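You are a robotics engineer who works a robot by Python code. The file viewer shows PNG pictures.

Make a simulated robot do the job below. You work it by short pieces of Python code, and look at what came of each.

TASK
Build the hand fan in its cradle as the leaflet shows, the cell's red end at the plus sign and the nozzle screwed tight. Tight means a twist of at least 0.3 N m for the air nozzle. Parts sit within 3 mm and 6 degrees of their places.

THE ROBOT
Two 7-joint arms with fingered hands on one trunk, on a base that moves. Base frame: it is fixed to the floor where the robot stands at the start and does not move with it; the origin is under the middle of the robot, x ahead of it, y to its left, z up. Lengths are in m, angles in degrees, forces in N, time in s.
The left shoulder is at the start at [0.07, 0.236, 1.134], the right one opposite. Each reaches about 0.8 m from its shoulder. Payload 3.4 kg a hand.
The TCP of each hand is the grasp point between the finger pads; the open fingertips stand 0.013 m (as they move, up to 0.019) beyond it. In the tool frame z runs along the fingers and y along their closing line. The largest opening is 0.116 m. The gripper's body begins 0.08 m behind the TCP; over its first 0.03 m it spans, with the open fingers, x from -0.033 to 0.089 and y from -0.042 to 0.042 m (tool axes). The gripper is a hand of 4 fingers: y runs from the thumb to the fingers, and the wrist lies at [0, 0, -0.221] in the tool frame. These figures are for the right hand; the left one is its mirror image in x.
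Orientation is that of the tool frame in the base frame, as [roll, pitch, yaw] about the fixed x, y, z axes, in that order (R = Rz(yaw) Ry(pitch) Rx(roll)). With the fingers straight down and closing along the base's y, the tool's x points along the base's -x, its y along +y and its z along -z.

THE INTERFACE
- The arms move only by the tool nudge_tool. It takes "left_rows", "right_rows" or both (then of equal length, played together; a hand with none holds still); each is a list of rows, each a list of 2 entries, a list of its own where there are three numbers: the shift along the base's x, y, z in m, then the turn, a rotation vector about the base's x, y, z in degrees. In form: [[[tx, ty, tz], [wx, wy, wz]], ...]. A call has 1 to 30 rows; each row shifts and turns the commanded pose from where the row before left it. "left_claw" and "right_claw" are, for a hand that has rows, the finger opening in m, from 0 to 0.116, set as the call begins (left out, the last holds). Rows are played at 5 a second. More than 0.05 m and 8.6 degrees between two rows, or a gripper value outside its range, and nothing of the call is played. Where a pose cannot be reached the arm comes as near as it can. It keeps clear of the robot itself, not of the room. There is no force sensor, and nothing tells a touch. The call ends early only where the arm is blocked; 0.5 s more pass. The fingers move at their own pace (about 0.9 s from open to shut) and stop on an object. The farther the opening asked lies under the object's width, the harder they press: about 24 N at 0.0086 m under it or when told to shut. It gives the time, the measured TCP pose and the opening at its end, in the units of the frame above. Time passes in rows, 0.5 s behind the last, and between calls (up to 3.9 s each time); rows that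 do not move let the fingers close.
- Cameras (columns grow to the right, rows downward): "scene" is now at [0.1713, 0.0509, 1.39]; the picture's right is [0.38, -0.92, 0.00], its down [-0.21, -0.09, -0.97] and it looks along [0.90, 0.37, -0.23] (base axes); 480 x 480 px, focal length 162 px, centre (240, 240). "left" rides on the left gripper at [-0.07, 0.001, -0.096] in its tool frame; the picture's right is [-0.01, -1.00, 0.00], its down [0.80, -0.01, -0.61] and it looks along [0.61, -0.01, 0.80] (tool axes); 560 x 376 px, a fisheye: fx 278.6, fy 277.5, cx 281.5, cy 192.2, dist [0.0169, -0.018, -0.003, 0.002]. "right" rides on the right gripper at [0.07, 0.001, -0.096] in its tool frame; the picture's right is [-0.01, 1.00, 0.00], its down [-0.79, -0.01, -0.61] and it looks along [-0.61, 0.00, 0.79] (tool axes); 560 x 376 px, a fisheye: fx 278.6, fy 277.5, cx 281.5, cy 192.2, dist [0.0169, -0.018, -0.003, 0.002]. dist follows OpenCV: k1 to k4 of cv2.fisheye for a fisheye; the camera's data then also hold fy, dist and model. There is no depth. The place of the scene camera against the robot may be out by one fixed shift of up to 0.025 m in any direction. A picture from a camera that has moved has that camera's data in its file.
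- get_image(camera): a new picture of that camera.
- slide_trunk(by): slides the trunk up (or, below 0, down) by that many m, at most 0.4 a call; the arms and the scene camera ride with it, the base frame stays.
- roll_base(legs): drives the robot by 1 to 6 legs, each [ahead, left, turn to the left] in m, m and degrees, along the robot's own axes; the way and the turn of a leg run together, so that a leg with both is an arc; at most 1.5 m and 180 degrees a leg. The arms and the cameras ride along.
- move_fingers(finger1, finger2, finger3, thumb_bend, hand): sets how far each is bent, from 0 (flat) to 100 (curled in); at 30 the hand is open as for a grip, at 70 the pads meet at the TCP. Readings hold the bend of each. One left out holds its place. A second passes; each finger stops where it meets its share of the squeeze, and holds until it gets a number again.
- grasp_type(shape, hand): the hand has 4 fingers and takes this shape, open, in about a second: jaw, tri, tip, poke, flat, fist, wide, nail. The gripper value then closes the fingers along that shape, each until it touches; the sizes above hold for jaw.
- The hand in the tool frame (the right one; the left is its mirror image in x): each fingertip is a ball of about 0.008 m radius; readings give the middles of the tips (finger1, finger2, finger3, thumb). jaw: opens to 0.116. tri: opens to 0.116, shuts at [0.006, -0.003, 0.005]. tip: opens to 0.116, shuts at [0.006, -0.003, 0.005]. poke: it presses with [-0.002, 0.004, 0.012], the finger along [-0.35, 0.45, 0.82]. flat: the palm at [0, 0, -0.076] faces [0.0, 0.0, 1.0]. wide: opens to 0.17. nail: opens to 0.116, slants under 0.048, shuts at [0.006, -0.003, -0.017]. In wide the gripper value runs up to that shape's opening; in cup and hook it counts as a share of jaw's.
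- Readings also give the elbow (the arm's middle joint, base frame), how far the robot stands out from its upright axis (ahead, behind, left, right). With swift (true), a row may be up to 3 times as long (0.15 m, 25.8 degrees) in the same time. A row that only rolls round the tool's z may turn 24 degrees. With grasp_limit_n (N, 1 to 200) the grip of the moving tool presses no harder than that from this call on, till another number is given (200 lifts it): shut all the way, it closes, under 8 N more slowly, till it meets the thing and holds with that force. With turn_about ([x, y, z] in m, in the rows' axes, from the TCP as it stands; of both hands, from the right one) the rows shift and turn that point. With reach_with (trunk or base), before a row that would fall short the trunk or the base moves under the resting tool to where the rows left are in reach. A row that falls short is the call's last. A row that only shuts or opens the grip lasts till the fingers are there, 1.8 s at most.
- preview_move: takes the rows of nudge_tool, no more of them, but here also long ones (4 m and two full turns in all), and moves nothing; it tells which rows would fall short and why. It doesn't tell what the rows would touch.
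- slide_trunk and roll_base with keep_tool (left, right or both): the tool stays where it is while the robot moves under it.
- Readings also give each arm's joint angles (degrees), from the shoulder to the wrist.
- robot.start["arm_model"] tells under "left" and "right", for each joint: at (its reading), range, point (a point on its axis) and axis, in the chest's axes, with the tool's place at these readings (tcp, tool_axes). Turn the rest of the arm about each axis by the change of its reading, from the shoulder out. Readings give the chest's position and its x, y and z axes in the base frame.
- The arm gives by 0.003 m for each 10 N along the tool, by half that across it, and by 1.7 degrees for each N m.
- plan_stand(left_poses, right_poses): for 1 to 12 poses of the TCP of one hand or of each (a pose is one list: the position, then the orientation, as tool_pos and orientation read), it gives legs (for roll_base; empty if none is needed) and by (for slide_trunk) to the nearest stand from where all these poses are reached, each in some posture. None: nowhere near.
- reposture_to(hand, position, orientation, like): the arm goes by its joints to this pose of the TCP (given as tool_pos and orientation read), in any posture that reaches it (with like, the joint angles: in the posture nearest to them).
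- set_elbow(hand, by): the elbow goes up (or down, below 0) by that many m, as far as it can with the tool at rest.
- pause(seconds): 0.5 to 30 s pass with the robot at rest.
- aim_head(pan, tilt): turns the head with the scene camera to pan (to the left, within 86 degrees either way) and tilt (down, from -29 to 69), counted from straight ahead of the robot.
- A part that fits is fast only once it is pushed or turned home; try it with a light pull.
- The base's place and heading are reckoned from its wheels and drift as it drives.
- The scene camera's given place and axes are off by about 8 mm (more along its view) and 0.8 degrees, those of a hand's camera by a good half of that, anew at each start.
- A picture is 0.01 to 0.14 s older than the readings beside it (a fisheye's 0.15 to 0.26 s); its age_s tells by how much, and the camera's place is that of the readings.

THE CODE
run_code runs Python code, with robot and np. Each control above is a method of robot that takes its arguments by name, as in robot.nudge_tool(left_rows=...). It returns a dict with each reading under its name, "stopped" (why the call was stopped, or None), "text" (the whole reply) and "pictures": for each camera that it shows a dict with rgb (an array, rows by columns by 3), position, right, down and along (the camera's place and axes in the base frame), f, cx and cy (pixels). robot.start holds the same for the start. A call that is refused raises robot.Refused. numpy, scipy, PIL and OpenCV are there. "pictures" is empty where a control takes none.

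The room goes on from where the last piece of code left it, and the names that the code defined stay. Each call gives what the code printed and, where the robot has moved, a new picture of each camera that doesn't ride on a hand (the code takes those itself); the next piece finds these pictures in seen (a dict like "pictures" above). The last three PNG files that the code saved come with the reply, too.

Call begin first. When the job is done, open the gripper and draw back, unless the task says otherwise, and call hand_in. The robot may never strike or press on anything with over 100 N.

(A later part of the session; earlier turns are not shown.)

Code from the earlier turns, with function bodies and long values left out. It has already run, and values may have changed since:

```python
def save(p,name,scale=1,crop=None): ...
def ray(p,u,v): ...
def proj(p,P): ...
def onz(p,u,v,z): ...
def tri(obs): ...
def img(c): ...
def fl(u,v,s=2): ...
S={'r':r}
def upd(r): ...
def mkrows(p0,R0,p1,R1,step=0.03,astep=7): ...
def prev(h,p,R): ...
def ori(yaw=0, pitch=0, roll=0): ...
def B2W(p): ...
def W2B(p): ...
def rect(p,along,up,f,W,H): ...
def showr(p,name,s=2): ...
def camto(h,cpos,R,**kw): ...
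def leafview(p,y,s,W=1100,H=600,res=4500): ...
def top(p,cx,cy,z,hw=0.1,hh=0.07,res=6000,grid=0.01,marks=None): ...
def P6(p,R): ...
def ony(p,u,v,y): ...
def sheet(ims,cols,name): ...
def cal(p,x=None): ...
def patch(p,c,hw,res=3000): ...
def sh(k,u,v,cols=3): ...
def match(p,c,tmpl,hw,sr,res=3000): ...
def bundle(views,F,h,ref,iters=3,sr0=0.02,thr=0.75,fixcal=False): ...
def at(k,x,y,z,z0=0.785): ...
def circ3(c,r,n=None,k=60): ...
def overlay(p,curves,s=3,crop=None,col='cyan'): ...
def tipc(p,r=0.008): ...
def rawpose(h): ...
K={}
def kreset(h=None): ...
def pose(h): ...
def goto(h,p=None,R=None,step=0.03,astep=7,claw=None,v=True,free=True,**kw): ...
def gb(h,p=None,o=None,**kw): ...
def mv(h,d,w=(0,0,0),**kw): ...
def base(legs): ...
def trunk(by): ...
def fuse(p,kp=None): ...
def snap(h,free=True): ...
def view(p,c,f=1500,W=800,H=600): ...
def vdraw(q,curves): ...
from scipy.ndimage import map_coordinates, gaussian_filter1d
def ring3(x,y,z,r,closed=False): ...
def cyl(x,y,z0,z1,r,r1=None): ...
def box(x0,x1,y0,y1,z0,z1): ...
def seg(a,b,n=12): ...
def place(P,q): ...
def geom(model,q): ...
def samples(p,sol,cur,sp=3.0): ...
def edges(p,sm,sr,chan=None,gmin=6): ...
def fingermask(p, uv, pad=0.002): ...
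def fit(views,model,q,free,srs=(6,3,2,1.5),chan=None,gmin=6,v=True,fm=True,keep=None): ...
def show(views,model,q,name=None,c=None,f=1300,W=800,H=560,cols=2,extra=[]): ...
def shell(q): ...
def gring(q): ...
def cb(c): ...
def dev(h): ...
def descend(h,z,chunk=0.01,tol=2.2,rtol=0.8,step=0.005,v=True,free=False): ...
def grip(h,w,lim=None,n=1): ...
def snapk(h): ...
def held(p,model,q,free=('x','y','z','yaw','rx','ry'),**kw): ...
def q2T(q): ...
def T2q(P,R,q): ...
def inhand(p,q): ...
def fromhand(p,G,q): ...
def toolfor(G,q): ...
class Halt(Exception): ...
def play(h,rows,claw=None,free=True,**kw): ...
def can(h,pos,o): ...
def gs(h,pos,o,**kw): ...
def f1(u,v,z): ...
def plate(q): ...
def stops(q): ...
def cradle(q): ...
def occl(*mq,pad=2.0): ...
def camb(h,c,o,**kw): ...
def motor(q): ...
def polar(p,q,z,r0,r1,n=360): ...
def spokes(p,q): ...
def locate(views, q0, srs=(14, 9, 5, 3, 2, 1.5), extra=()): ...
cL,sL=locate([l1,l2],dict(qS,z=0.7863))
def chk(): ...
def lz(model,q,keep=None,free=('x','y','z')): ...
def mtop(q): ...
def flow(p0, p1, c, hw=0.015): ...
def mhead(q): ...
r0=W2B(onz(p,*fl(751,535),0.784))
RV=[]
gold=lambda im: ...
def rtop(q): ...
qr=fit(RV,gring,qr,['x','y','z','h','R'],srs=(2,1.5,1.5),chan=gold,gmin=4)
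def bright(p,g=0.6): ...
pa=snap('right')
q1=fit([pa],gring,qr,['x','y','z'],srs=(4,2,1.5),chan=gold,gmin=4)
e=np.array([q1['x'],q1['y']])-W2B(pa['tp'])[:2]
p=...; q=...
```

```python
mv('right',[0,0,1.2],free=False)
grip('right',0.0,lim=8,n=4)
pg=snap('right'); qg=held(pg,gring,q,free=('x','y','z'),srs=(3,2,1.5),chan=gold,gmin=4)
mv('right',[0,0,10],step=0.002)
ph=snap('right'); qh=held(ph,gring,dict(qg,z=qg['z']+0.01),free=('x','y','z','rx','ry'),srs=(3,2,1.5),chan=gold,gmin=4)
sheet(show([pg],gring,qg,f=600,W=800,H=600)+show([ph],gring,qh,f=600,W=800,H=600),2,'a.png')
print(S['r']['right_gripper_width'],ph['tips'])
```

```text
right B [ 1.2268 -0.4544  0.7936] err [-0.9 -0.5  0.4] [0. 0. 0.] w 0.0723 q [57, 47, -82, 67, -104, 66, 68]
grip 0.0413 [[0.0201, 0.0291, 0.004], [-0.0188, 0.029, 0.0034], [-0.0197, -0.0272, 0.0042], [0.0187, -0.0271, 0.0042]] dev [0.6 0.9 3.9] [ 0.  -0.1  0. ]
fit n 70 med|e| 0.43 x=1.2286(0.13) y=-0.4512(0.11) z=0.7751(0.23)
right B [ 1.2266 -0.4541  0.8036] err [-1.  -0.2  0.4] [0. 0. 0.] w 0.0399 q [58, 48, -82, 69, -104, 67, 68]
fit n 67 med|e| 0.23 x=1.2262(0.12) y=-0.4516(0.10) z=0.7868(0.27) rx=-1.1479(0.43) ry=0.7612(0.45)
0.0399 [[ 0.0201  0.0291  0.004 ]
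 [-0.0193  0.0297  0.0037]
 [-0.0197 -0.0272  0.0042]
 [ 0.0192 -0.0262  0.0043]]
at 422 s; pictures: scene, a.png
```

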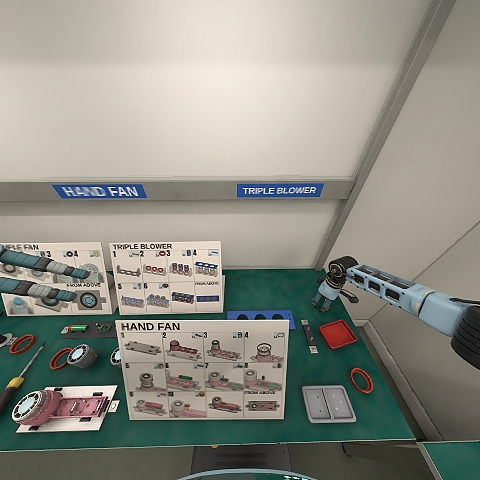

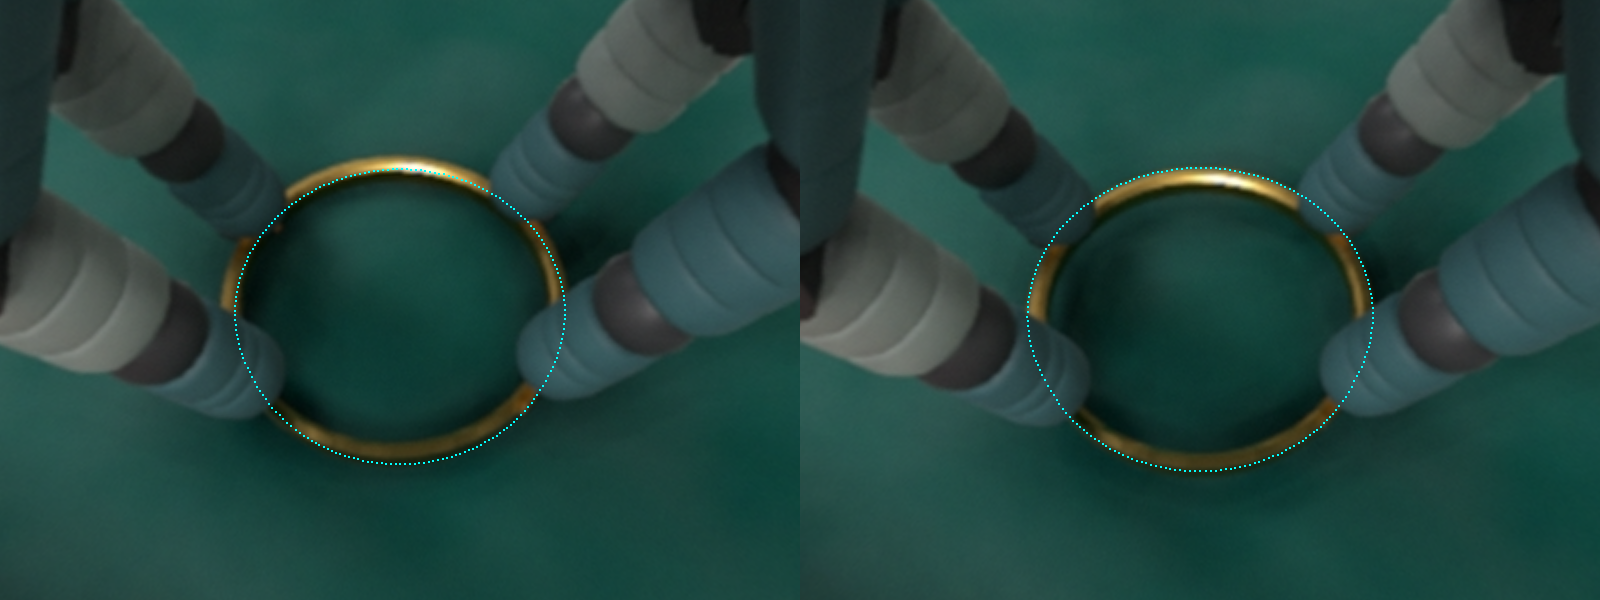

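```python
mv('right',[0,0,15],step=0.003)
ph2=snap('right'); qh2=held(ph2,gring,dict(qh,z=qh['z']+0.015),free=('x','y','z','rx','ry'),srs=(3,2,1.5),chan=gold,gmin=4)
print(S['r']['right_gripper_width'],ph2['tips'],inhand(ph2,qh2)[0],inhand(ph,qh)[0])
overlay(bright(ph2),tipc(ph2),4,(140,120,440,340)).save('a.png')
```

```text
right B [ 1.2275 -0.4544  0.8185] err [ 0.  -0.5  0.2] [0. 0. 0.] w 0.0399 q [59, 50, -82, 72, -104, 69, 69]
fit n 68 med|e| 0.23 x=1.2266(0.12) y=-0.4516(0.11) z=0.8015(0.27) rx=-0.7725(0.45) ry=0.6107(0.47)
0.0399 [[ 0.0201  0.0291  0.004 ]
 [-0.0193  0.0297  0.0037]
 [-0.0197 -0.0272  0.0042]
 [ 0.0192 -0.0262  0.0043]] [-0.0012  0.0022  0.0168] [-0.0008  0.0021  0.0162]
at 424 s; pictures: scene, a.png
```

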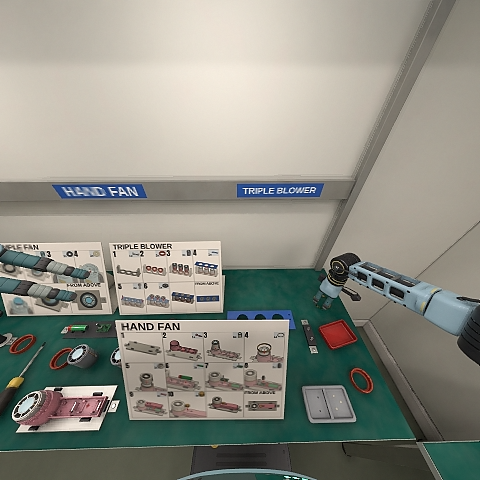

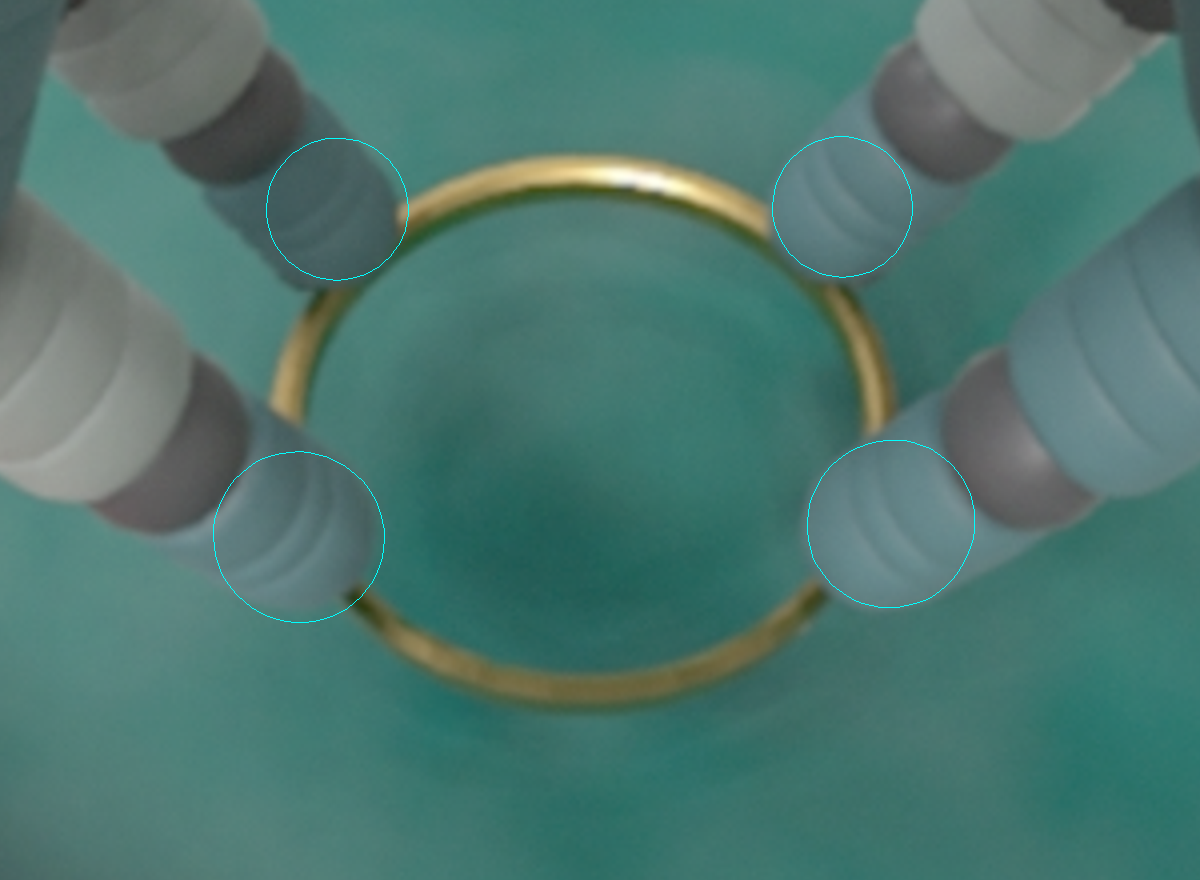

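```python
descend('right',0.7985,chunk=0.01,step=0.003)
grip('right',0.066,n=2)
pa=snap('right'); q1=fit([pa],gring,dict(qr,x=qh2['x'],y=qh2['y']),['x','y','z'],srs=(4,2,1.5),chan=gold,gmin=4)
e=np.array([q1['x'],q1['y']])-W2B(pa['tp'])[:2]; print('off',e*1000)
mv('right',[e[0]*800,e[1]*800,0])
descend('right',0.7930,chunk=0.003)
for w in [0.060,0.056,0.052]:
    grip('right',w,lim=200,n=2)
    p=snapk('right'); q=fit([p],gring,q1,['x','y','z'],srs=(2,1.5),chan=gold,gmin=4)
overlay(bright(p),tipc(p),4,(140,120,440,340)).save('a.png')
```

```text
z 0.8083 dev [ 0.7  0.4 -0.3] [0. 0. 0.] w 0.0399
  z 0.7985 dev [ 1.1 -0.9 -0.2] [0. 0. 0.] w 0.0399
grip 0.0644 [[0.0195, 0.0407, 0.0042], [-0.0187, 0.0416, 0.0056], [-0.0184, -0.0405, 0.0044], [0.0192, -0.0409, 0.0042]] dev [ 0.8 -1.  -0.3] [0. 0. 0.]
fit n 119 med|e| 0.2 x=1.2265(0.07) y=-0.4528(0.06) z=0.7815(0.10)
off [-0.8282  1.3962]
right B [ 1.2247 -0.4526  0.7983] err [-2.1  0.3 -0.2] [0. 0. 0.] w 0.0644 q [58, 48, -82, 69, -104, 67, 68]
  z 0.7955 dev [-0.6  1.4 -0.6] [0. 0. 0.] w 0.0644
  z 0.7930 dev [ 0.3  0.9 -0.1] [0. 0. 0.] w 0.0644
grip 0.0596 [[0.0188, 0.0384, 0.0045], [-0.0186, 0.0383, 0.0047], [-0.0187, -0.038, 0.0037], [0.0199, -0.0384, 0.0053]] dev [0.4 0.3 0.1] [0. 0. 0.]
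fit n 117 med|e| 0.21 x=1.2255(0.06) y=-0.4526(0.05) z=0.7813(0.09)
grip 0.056 [[0.0182, 0.0363, 0.0036], [-0.0193, 0.0348, 0.0045], [-0.0196, -0.036, 0.0044], [0.0185, -0.0366, 0.005]] dev [0.2 0.5 0.1] [0. 0. 0.]
fit n 101 med|e| 0.23 x=1.2260(0.08) y=-0.4527(0.07) z=0.7809(0.11)
grip 0.0426 [[0.0185, 0.0285, 0.0039], [-0.0192, 0.0282, 0.0037], [-0.0191, -0.0279, 0.0046], [0.0192, -0.0291, 0.0049]] dev [0.6 1.1 3.2] [-0.1 -0.1  0. ]
fit n 63 med|e| 0.16 x=1.2261(0.07) y=-0.4531(0.07) z=0.7775(0.14)
at 435 s; pictures: scene, a.png
```

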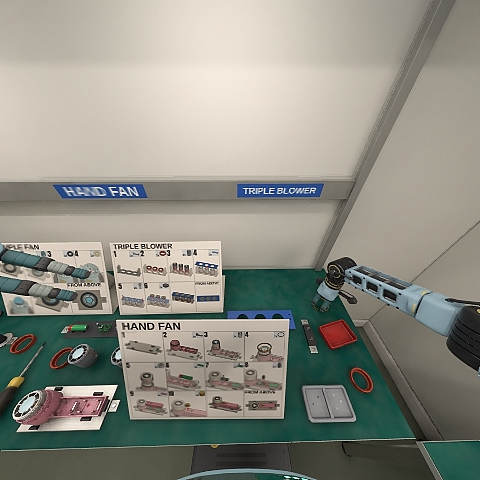

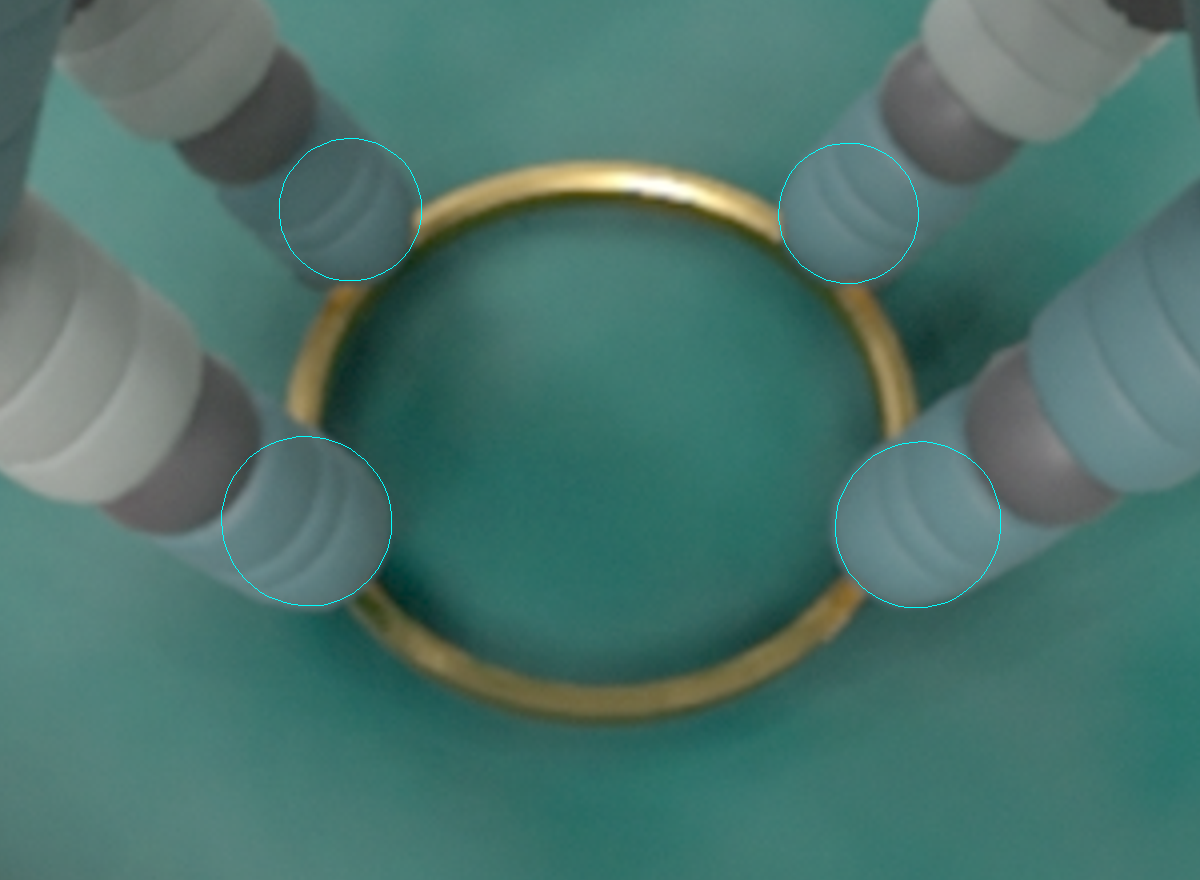

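```python
mv('right',[0,0,15],step=0.002)
ph=snap('right'); qh=held(ph,gring,dict(q,z=0.791),free=('x','y','z','rx','ry'),srs=(3,2,1.5),chan=gold,gmin=4); print(inhand(ph,qh)[0],S['r']['right_gripper_width'])
rows=[[B2W(d).tolist(),[0,0,0]] for d in [[0,0,0.02],[0,0,-0.02],[0,0,0.02],[0.025,0,0],[-0.025,0,0],[0,0.025,0],[0,-0.025,0],[0,0,-0.02]]]
play('right',rows)
upd(robot.pause(seconds=5))
ph2=snap('right'); qh2=held(ph2,gring,qh,free=('x','y','z','rx','ry'),srs=(3,2,1.5),chan=gold,gmin=4); print(inhand(ph2,qh2)[0],S['r']['right_gripper_width'],ph2['tips'])
overlay(bright(ph2),tipc(ph2),4,(140,120,440,340)).save('a.png')
```

```text
right B [ 1.2267 -0.4531  0.8078] err [ 0.2 -0.2 -0.2] [0. 0. 0.] w 0.0514 q [58, 49, -82, 70, -104, 68, 69]
fit n 98 med|e| 0.18 x=1.2267(0.09) y=-0.4519(0.08) z=0.7811(0.23) rx=-0.4654(0.37) ry=0.4750(0.39)
[-0.0008  0.0004  0.0265] 0.0514
fit n 98 med|e| 0.19 x=1.2261(0.08) y=-0.4519(0.08) z=0.7817(0.23) rx=-0.4673(0.39) ry=0.3657(0.36)
[0.0003 0.0011 0.0265] 0.0514 [[ 0.0191  0.0343  0.0053]
 [-0.0186  0.0345  0.0047]
 [-0.019  -0.0333  0.0036]
 [ 0.0193 -0.0325  0.0038]]
at 445 s; pictures: scene, a.png
```

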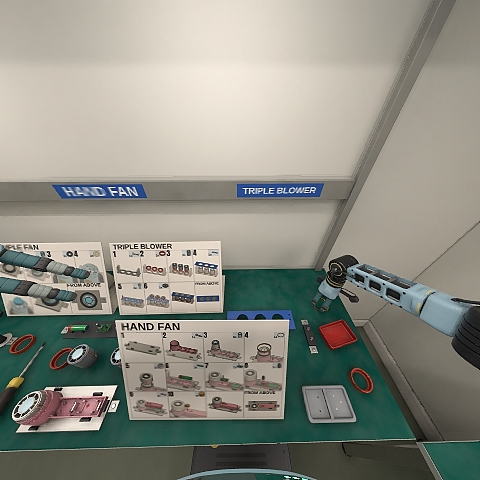

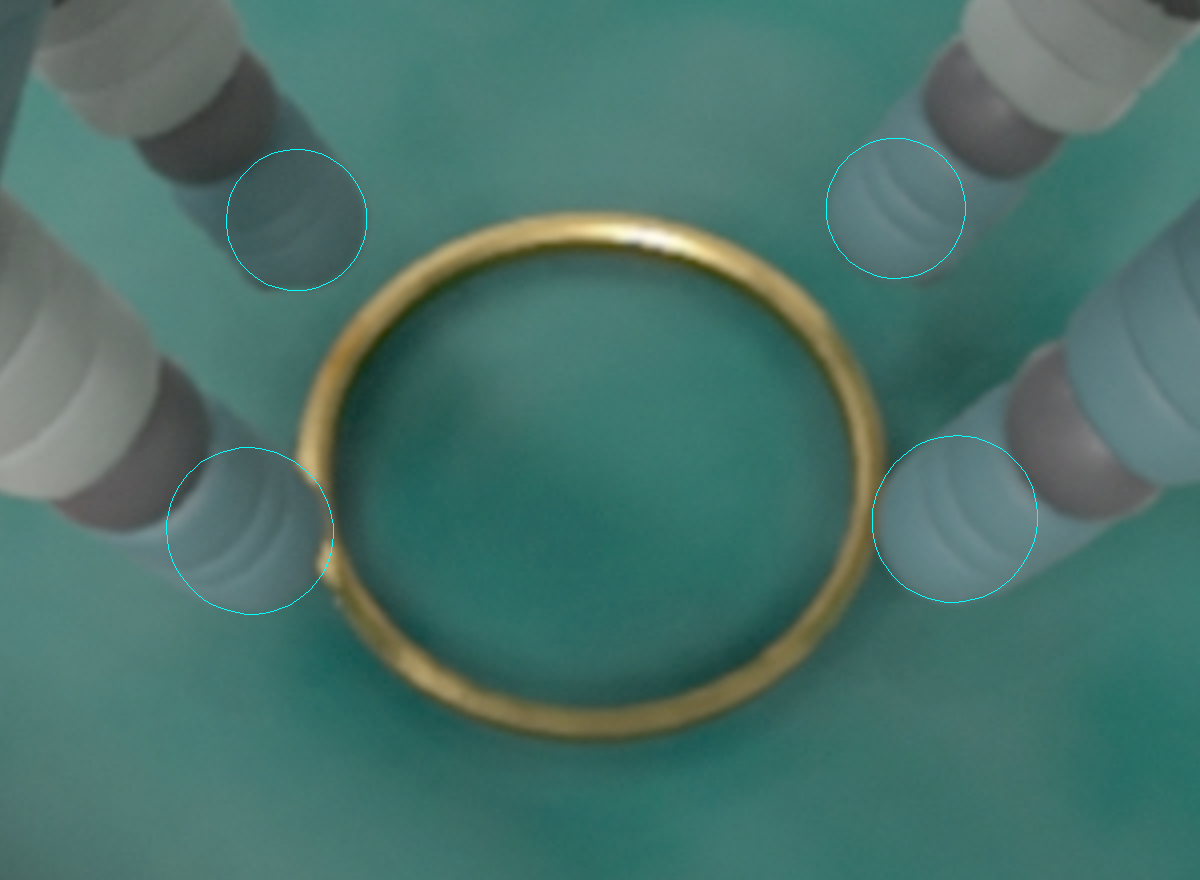

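```python
def ringgrab(lim,zc=0.7928):
    grip('right',0.064,n=2)
    pa=snap('right'); q1=fit([pa],gring,dict(qr,x=1.2265,y=-0.4525),['x','y','z'],srs=(5,2,1.5),chan=gold,gmin=4)
    e=np.array([q1['x'],q1['y']])-W2B(pa['tp'])[:2]; print('off',e*1000)
    assert np.linalg.norm(e)<0.004
    mv('right',[e[0]*800,e[1]*800,0])
    descend('right',zc,chunk=0.008,step=0.003)
    grip('right',0.0,lim=lim,n=5)
    mv('right',[0,0,14],step=0.002)
    ph=snap('right'); qh=held(ph,gring,dict(q1,z=0.79),free=('x','y','z'),srs=(6,3,2,1.5),chan=gold,gmin=4); print(inhand(ph,qh)[0],S['r']['right_gripper_width'],ph['tips'])
    overlay(bright(ph),tipc(ph),4,(140,120,440,340)).save('a.png')
    return ph,qh
ph,qh=ringgrab(3)
```

```text
grip 0.0637 [[0.019, 0.0399, 0.0048], [-0.0197, 0.0394, 0.0052], [-0.0192, -0.0407, 0.0049], [0.0187, -0.0404, 0.0039]] dev [0.9 0.4 0.1] [0. 0. 0.]
fit n 115 med|e| 0.19 x=1.2262(0.07) y=-0.4518(0.06) z=0.7815(0.11)
off [-0.9082  0.673 ]
right B [ 1.2249 -0.4523  0.8062] err [-1.4 -0.3 -1.9] [0. 0. 0.] w 0.064 q [58, 49, -81, 70, -104, 68, 68]
  z 0.7996 dev [0.3 0.5 1.4] [0. 0. 0.] w 0.064
  z 0.7928 dev [-0.2  0.8  0.7] [0. 0. 0.] w 0.064
grip 0.0513 [[0.0181, 0.0339, 0.005], [-0.0195, 0.0339, 0.0043], [-0.0189, -0.0337, 0.0037], [0.0184, -0.0324, 0.0052]] dev [-0.3  0.6  0.9] [0. 0. 0.]
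right B [ 1.2258 -0.4519  0.8066] err [-0.1  0.2 -0.2] [0. 0. 0.] w 0.0198 q [58, 49, -81, 70, -105, 68, 69]
fit n 53 med|e| 0.25 x=1.2274(0.10) y=-0.4500(0.10) z=0.7765(0.31)
[-0.0025 -0.0003  0.0305] 0.0034 [[ 0.018   0.0109  0.0048]
 [-0.0187  0.0103  0.0045]
 [-0.0185 -0.0111  0.0051]
 [ 0.0177 -0.0095  0.0042]]
at 452 s; pictures: scene, a.png
```

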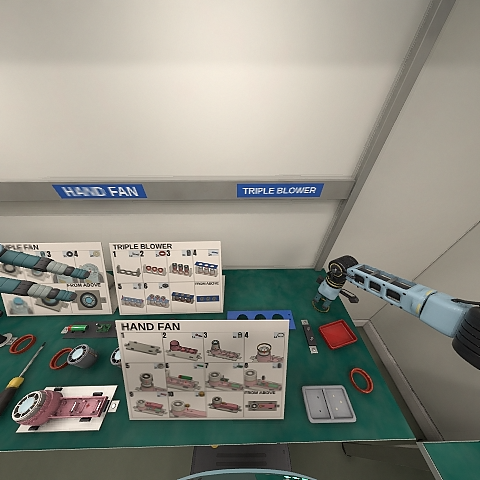

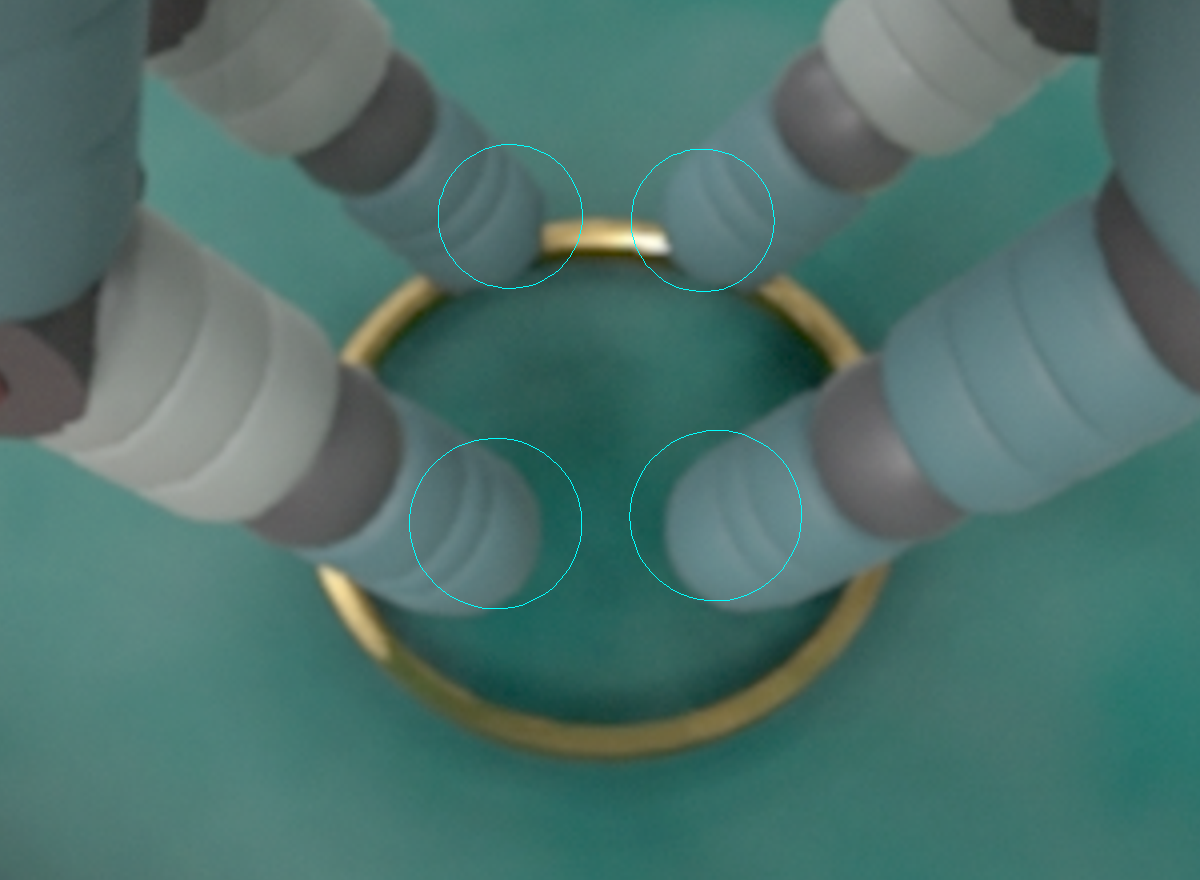

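```python
grip('right',0.064,lim=8,n=2)
ph,qh=ringgrab(8)
play('right',rows)
upd(robot.pause(seconds=5))
ph2=snap('right'); qh2=held(ph2,gring,qh,free=('x','y','z','rx','ry'),srs=(3,2,1.5),chan=gold,gmin=4); print(inhand(ph2,qh2)[0],S['r']['right_gripper_width'],ph2['tips'])
overlay(bright(ph2),tipc(ph2),4,(140,120,440,340)).save('a.png')
```

```text
grip 0.0639 [[0.0186, 0.0404, 0.005], [-0.0193, 0.0407, 0.0046], [-0.0187, -0.0397, 0.0048], [0.0184, -0.0406, 0.0041]] dev [ 0.   0.4 -0.1] [0. 0. 0.]
grip 0.0639 [[0.0186, 0.0404, 0.005], [-0.0193, 0.0407, 0.0046], [-0.0187, -0.0397, 0.0048], [0.0184, -0.0406, 0.0041]] dev [ 0.   0.4 -0.1] [0. 0. 0.]
fit n 111 med|e| 0.46 x=1.2275(0.09) y=-0.4500(0.07) z=0.7758(0.20)
off [2.0067 1.5777]
right B [ 1.2264 -0.45    0.807 ] err [-1.1  0.7  0.2] [0. 0. 0.] w 0.0639 q [58, 48, -81, 70, -105, 68, 69]
  z 0.7988 dev [ 0.8 -0.6 -1.1] [-0.1  0.1  0. ] w 0.0639
  z 0.7928 dev [ 0.3 -1.7 -0.2] [0. 0. 0.] w 0.0639
grip 0.0518 [[0.0188, 0.0359, 0.0057], [-0.0192, 0.0307, 0.004], [-0.0188, -0.0304, 0.0045], [0.0184, -0.0349, 0.0042]] dev [0.5 0.7 0.7] [0. 0. 0.]
right B [ 1.2287 -0.4505  0.8066] err [ 1.4  0.1 -0.2] [0. 0. 0.] w 0.0411 q [59, 48, -83, 69, -103, 67, 69]
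fit n 72 med|e| 0.31 x=1.2272(0.09) y=-0.4506(0.10) z=0.7842(0.17)
[0.0006 0.0004 0.0225] 0.0401 [[ 0.0186  0.03    0.0047]
 [-0.0191  0.0226  0.0038]
 [-0.0189 -0.0244  0.0044]
 [ 0.0189 -0.0297  0.0045]]
fit n 75 med|e| 0.3 x=1.2266(0.13) y=-0.4497(0.12) z=0.7822(0.43) rx=-3.6443(0.83) ry=-7.4147(0.67)
[-0.0003  0.0005  0.0251] 0.0401 [[ 0.0186  0.03    0.0047]
 [-0.0186  0.0225  0.0032]
 [-0.0189 -0.0244  0.0044]
 [ 0.0189 -0.0297  0.0045]]
at 469 s; pictures: scene, a.png
```

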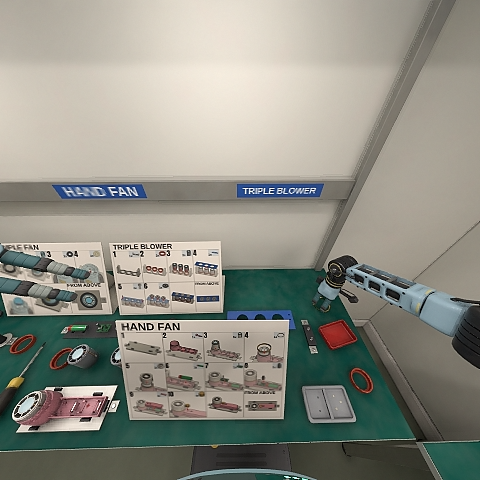

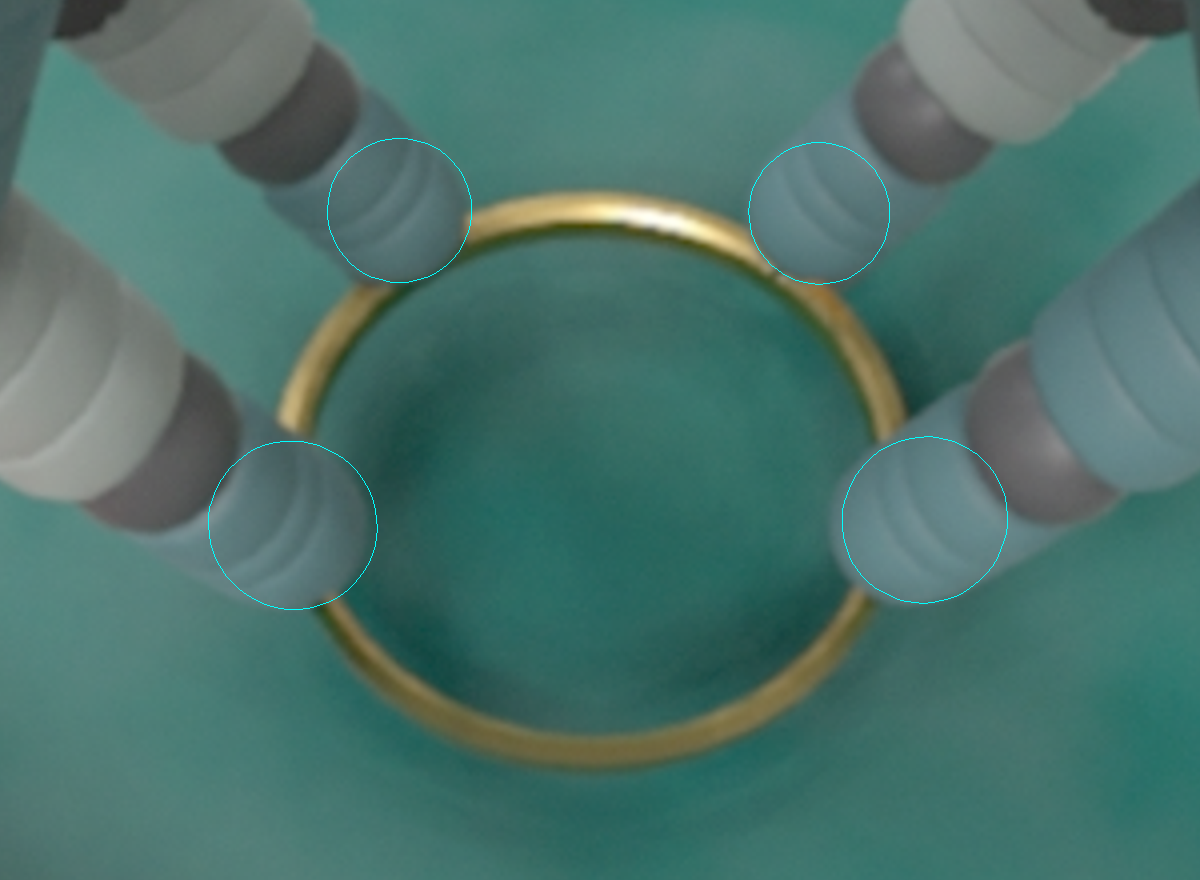

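```python
descend('right',0.7995,chunk=0.004,step=0.002)
def ringgrab(lim,zc=0.7928,w0=0.070):
    grip('right',w0,n=2)
    pa=snap('right'); q1=fit([pa],gring,dict(qr,x=1.2265,y=-0.4515),['x','y','z'],srs=(6,3,2,1.5),chan=gold,gmin=4)
    e=np.array([q1['x'],q1['y']])-W2B(pa['tp'])[:2]; print('off',e*1000)
    assert np.linalg.norm(e)<0.006 and abs(q1['z']-0.7813)<0.0015
    mv('right',[e[0]*900,e[1]*900,0])
    descend('right',zc,chunk=0.008,step=0.003)
    grip('right',0.0,lim=lim,n=5)
    return q1
q1=ringgrab(14)
p=snap('right',False); overlay(bright(p),tipc(p),4,(140,120,440,340)).save('a.png')
```

```text
z 0.8034 dev [-0.5  0.4 -0.3] [0. 0. 0.] w 0.0401
  z 0.7995 dev [-0.   0.  -0.1] [0. 0. 0.] w 0.0401
grip 0.0681 [[0.0182, 0.0431, 0.0034], [-0.019, 0.0427, 0.0049], [-0.0191, -0.043, 0.0041], [0.0185, -0.043, 0.0037]] dev [-0.  -0.1 -0.1] [0. 0. 0.]
fit n 117 med|e| 0.47 x=1.2262(0.07) y=-0.4510(0.08) z=0.7756(0.17)
off [-0.7008 -0.2106]
Traceback (most recent call last):
  File "code60", line 12, in <module>
    q1=ringgrab(14)
  File "code60", line 7, in ringgrab
    assert np.linalg.norm(e)<0.006 and abs(q1['z']-0.7813)<0.0015
           ^^^^^^^^^^^^^^^^^^^^^^^^^^^^^^^^^^^^^^^^^^^^^^^^^^^^^^
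AssertionError
at 472 s; pictures: scene
```

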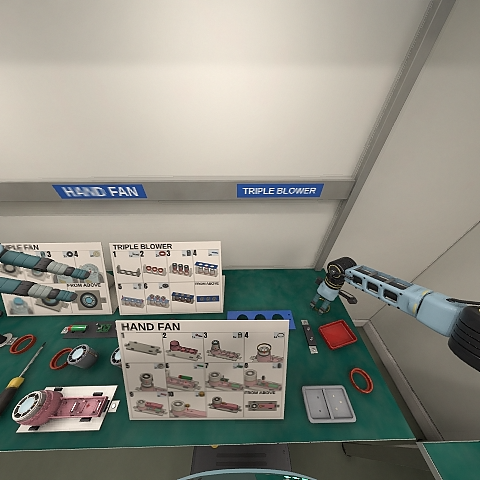

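```python
POL=[0]
def edges(p,sm,sr,chan=None,gmin=6):
    im=np.asarray(p['rgb']).astype(np.float32)
    im=im if chan is None else chan(im)[...,None]
    uv=np.array([s[4] for s in sm]); n=np.array([s[5] for s in sm]); t=np.arange(-sr-1,sr+1.01,0.25)
    Pp=uv[:,None,:]+t[None,:,None]*n[:,None,:]-0.5
    pr=np.stack([map_coordinates(im[...,c],[Pp[...,1],Pp[...,0]],order=1,mode='nearest') for c in range(im.shape[2])],-1)
    gg=gaussian_filter1d(pr,2.0,axis=1,order=1)*4
    if chan is not None:
        # channel is high inside the thing: keep only edges that fall outward (solids only; hull normals point outward)
        ids=np.array([s[0] for s in sm]); sg=np.ones(len(sm))
        for i in set(ids):
            m=ids==i; sg[m]=np.sign(((uv[m]-uv[m].mean(0))*n[m]).sum(1).mean())
        g=np.maximum(-gg[...,0]*sg[:,None],0)
    else: g=np.linalg.norm(gg,axis=-1)
    gw=g*np.exp(-0.5*(t/(sr*1.0))**2); gw[:,:4]=0; gw[:,-4:]=0
    k=gw.argmax(1); ii=np.arange(len(k))
    for it in range(4):
        k=np.clip(k,1,len(t)-2); k=k+(g[ii,k+1]>g[ii,k]).astype(int)-((g[ii,k-1]>g[ii,k])&(g[ii,k+1]<=g[ii,k])).astype(int)
    k=np.clip(k,1,len(t)-2)
    den=g[ii,k-1]-2*g[ii,k]+g[ii,k+1]; dk=np.clip(0.5*(g[ii,k-1]-g[ii,k+1])/np.where(den<-1e-6,den,-1e-6),-1,1)
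    off=t[k]+dk*0.25
    H_,W_=im.shape[:2]
    ok=(g[ii,k]>gmin)&(np.abs(off)<sr+0.3)&(uv[:,0]>4)&(uv[:,0]<W_-4)&(uv[:,1]>4)&(uv[:,1]<H_-4)
    return uv+n*off[:,None],n,ok
q1=ringgrab(14)
p=snap('right',False); overlay(bright(p),tipc(p),4,(140,120,440,340)).save('a.png')
```

```text
grip 0.0681 [[0.0182, 0.0431, 0.0034], [-0.019, 0.0427, 0.0049], [-0.0191, -0.043, 0.0041], [0.0185, -0.043, 0.0037]] dev [-0.  -0.1 -0.1] [0. 0. 0.]
fit n 132 med|e| 0.19 x=1.2223(0.05) y=-0.4543(0.05) z=0.7813(0.08)
off [-4.5916 -3.5654]
right B [ 1.2245 -0.4543  0.7991] err [ 1.6 -0.4 -0.4] [0. 0. 0.] w 0.0681 q [57, 48, -82, 69, -104, 67, 68]
  z 0.7928 dev [-0.8 -1.5  0.5] [0. 0. 0.] w 0.0681
grip 0.0513 [[0.0196, 0.034, 0.0054], [-0.0191, 0.035, 0.0059], [-0.0183, -0.0346, 0.0055], [0.0189, -0.0327, 0.0036]] dev [-0.7 -0.7  1.4] [0. 0. 0.]
at 477 s; pictures: scene, a.png
```

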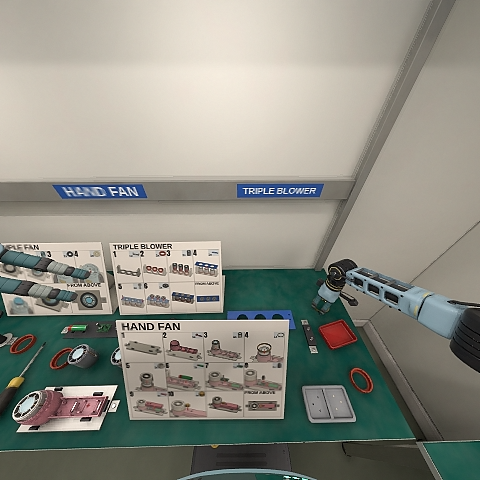

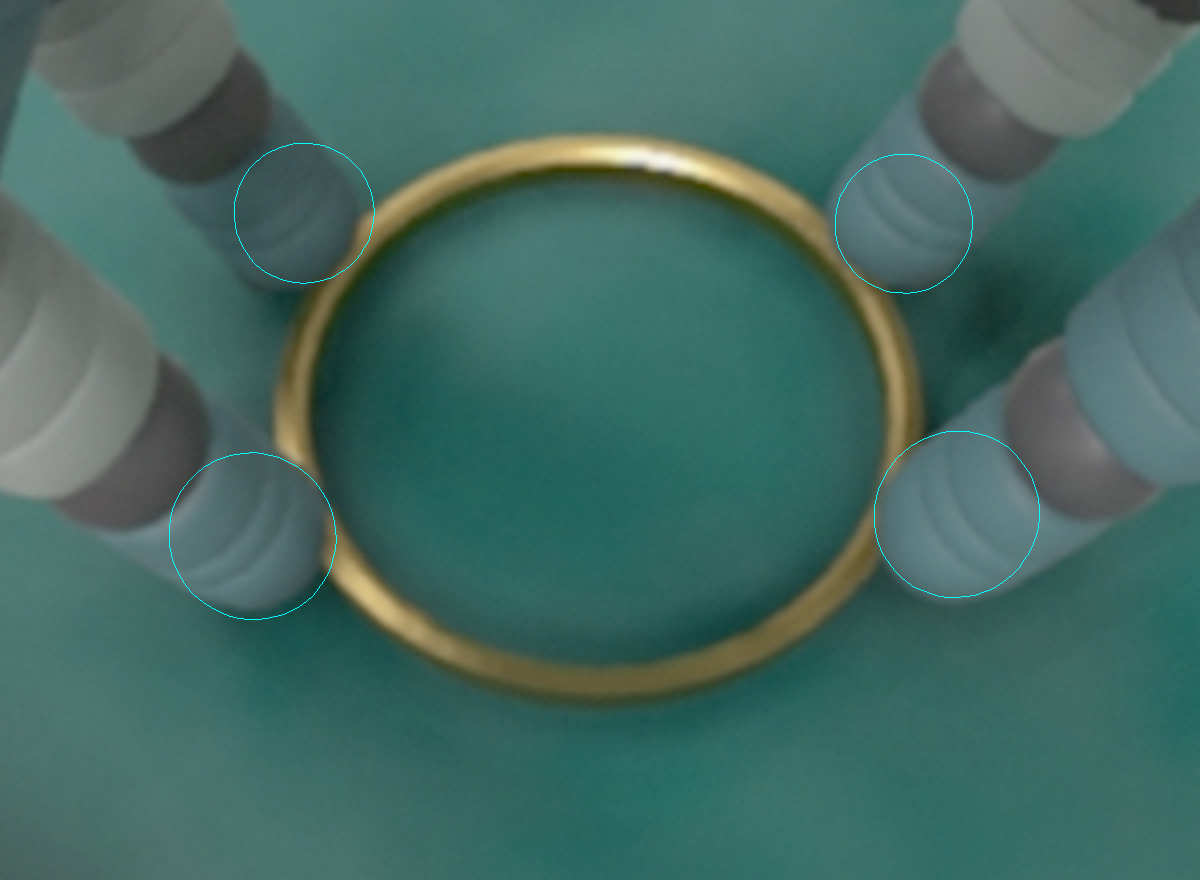

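```python
qq=dict(q1)
for dz in [1.5,1.5,1.5,2,6]:
    mv('right',[0,0,dz],step=0.0008,v=False,free=False)
    p=snap('right',False); qq=held(p,gring,qq,free=('x','y','z','rx','ry'),srs=(5,3,2,1.5),chan=gold,gmin=4); print(K['right']['p'][2].round(4),inhand(p,qq)[0],S['r']['right_gripper_width'],p['tips'][:,1])
overlay(bright(p),tipc(p),4,(140,120,440,340)).save('a.png')
```

```text
fit n 91 med|e| 0.25 x=1.2221(0.10) y=-0.4539(0.10) z=0.7810(0.24) rx=0.4496(0.40) ry=-0.6611(0.41)
0.7943 [-0.0002  0.0005  0.0131] 0.0509 [ 0.034   0.0338 -0.0346 -0.0327]
fit n 70 med|e| 0.2 x=1.2220(0.10) y=-0.4531(0.09) z=0.7809(0.24) rx=-0.5172(0.46) ry=-0.8283(0.42)
0.7958 [0.0008 0.0009 0.0164] 0.0412 [ 0.0284  0.0276 -0.0274 -0.0277]
fit n 69 med|e| 0.21 x=1.2220(0.11) y=-0.4538(0.08) z=0.7808(0.22) rx=-0.8982(0.44) ry=-0.6867(0.43)
0.7973 [0.0009 0.001  0.0163] 0.0412 [ 0.0284  0.0276 -0.0265 -0.0277]
fit n 69 med|e| 0.24 x=1.2215(0.11) y=-0.4531(0.09) z=0.7827(0.25) rx=-1.0380(0.45) ry=-0.2637(0.45)
0.7993 [0.0008 0.0009 0.0163] 0.0412 [ 0.0284  0.0276 -0.0265 -0.0277]
fit n 68 med|e| 0.2 x=1.2217(0.11) y=-0.4541(0.08) z=0.7880(0.27) rx=-1.0270(0.45) ry=0.8770(0.41)
0.8053 [0.0006 0.0007 0.0162] 0.0411 [ 0.0284  0.0276 -0.0265 -0.0277]
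at 484 s; pictures: scene, a.png
```

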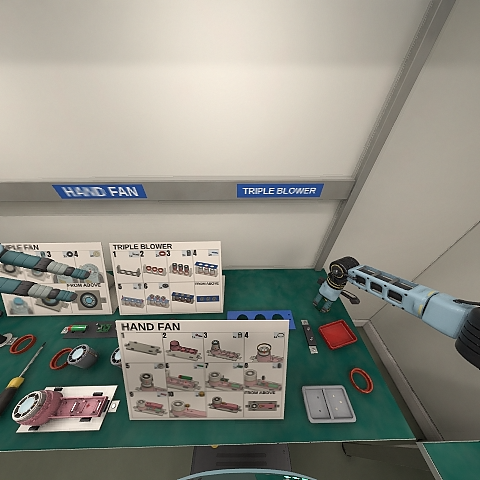

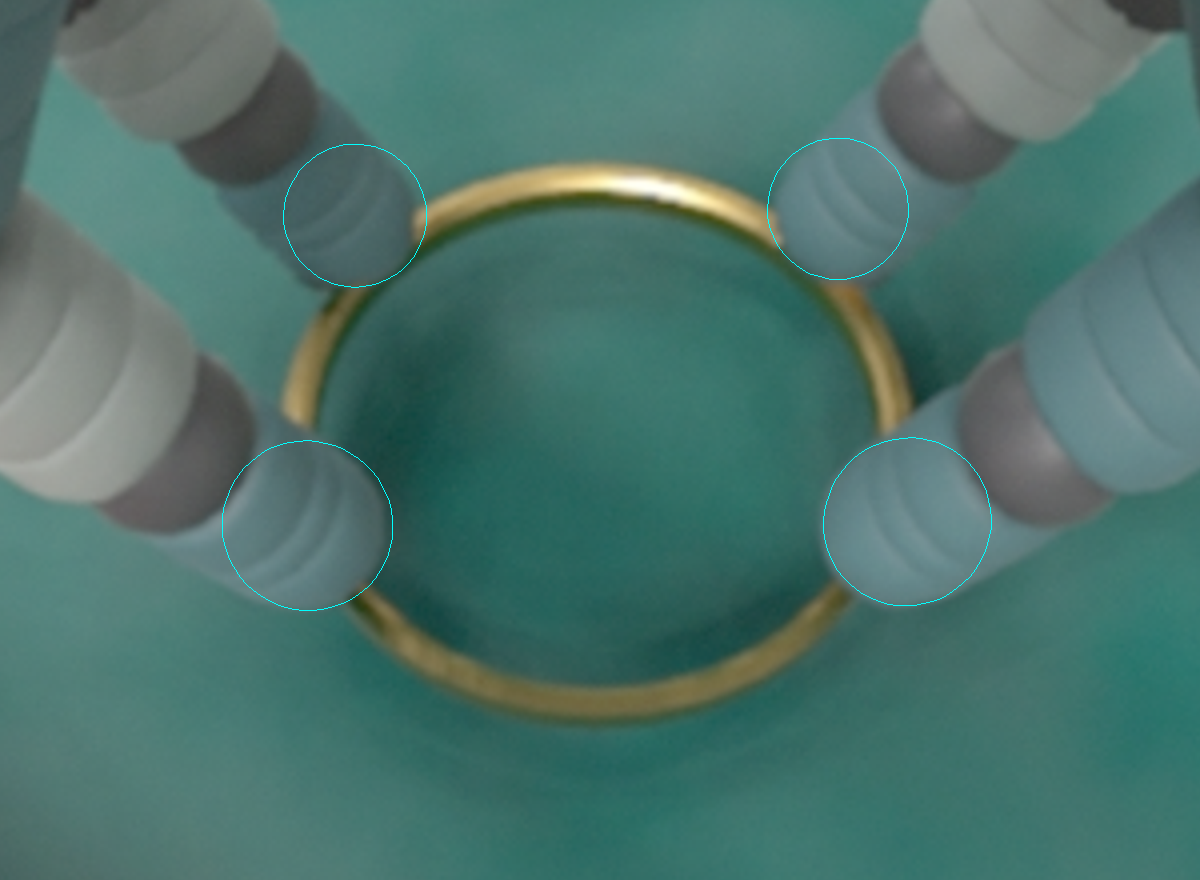

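```python
mv('right',[0,0,6],step=0.002)
play('right',rows)
upd(robot.pause(seconds=15))
ph=snap('right'); qh=held(ph,gring,dict(qq,z=qq['z']+0.006),free=('x','y','z','rx','ry'),srs=(5,3,2,1.5),chan=gold,gmin=4); Gr=inhand(ph,qh); print(Gr[0],S['r']['right_gripper_width'],ph['tips'][:,1])
```

```text
right B [ 1.2218 -0.4531  0.8117] err [-1.5  1.   0.4] [ 0.1 -0.1  0. ] w 0.0411 q [58, 50, -82, 72, -104, 68, 69]
fit n 68 med|e| 0.24 x=1.2225(0.12) y=-0.4545(0.11) z=0.7941(0.28) rx=-1.0403(0.47) ry=0.7439(0.46)
[0.0005 0.0007 0.0166] 0.0411 [ 0.0284  0.0276 -0.0265 -0.0277]
at 503 s; pictures: scene
```

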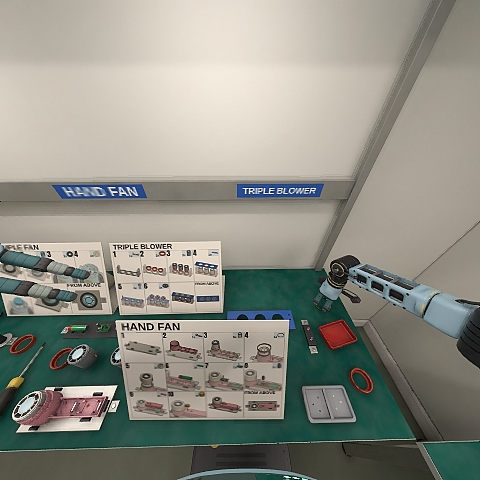

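```python
gs('right',[1.20,-0.44,0.95],(60,0),step=0.015)
gs('right',[1.12,-0.38,1.11],(90,0),step=0.015)
base([[-0.24,0,0]])
print(S['r']['right_gripper_width'])
base([[0,0.565,0]])
print(W2B(pose('right')[0]),W2B(pose('left')[0]),S['r']['right_gripper_width'])
gs('left',[0.84,0.62,1.0],(-200,0))
gs('left',[0.86,0.48,0.94],(-225,10))
l1=snap('left')
gs('left',[0.86,0.53,0.90],(-255,5))
l2=snap('left')
cL,sL=locate([l1,l2],dict(sL,z=0.7863))
show([l1,l2],cradle,cL,'a.png',f=600,W=800,H=600)
```

```text
right B [ 1.1996 -0.4401  0.9499] err [-0.4 -0.1 -0.1] [-0.3  0.3 -0.1] w 0.0409 q [69, 62, -77, 94, -100, 85, 63]
right B [ 1.1203 -0.3803  1.1102] err [ 0.3 -0.3  0.2] [-0.  -0.2 -0.1] w 0.0409 q [82, 66, -66, 118, -85, 105, 52]
base [ 0.4631 -0.1315  0.    ] 8.0 stands [0.472, 0.263, 0.574, 0.547]
0.0409
base [0.4471 0.4549 0.    ] 8.6 stands [0.472, 0.263, 0.574, 0.547]
[0.8642 0.1984 1.1102] [0.7541 0.8364 1.2006] 0.0409
left B [0.8399 0.6172 1.0018] err [-0.1 -2.8  1.8] [ 0.1 -0.   0.2] w 0.169 q [106, 47, -112, 120, 94, -75, -41]
left B [0.861  0.4819 0.939 ] err [ 1.   1.9 -1. ] [0.1 0.1 0.2] w 0.169 q [93, 10, -110, 88, 99, -78, -61]
left B [0.8615 0.5289 0.8993] err [ 1.5 -1.1 -0.7] [-0.   0.1 -0.2] w 0.169 q [92, 20, -116, 99, 88, -69, -88]
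fit n 234 med|e| 0.29 x=0.8914(0.08) y=0.4391(0.15) yaw=-87.2527(0.05)
fit n 249 med|e| 0.26 x=0.8911(0.09) y=0.4397(0.13) z=0.7877(0.25) yaw=-87.2797(0.05)
at 524 s; pictures: scene, a.png
```

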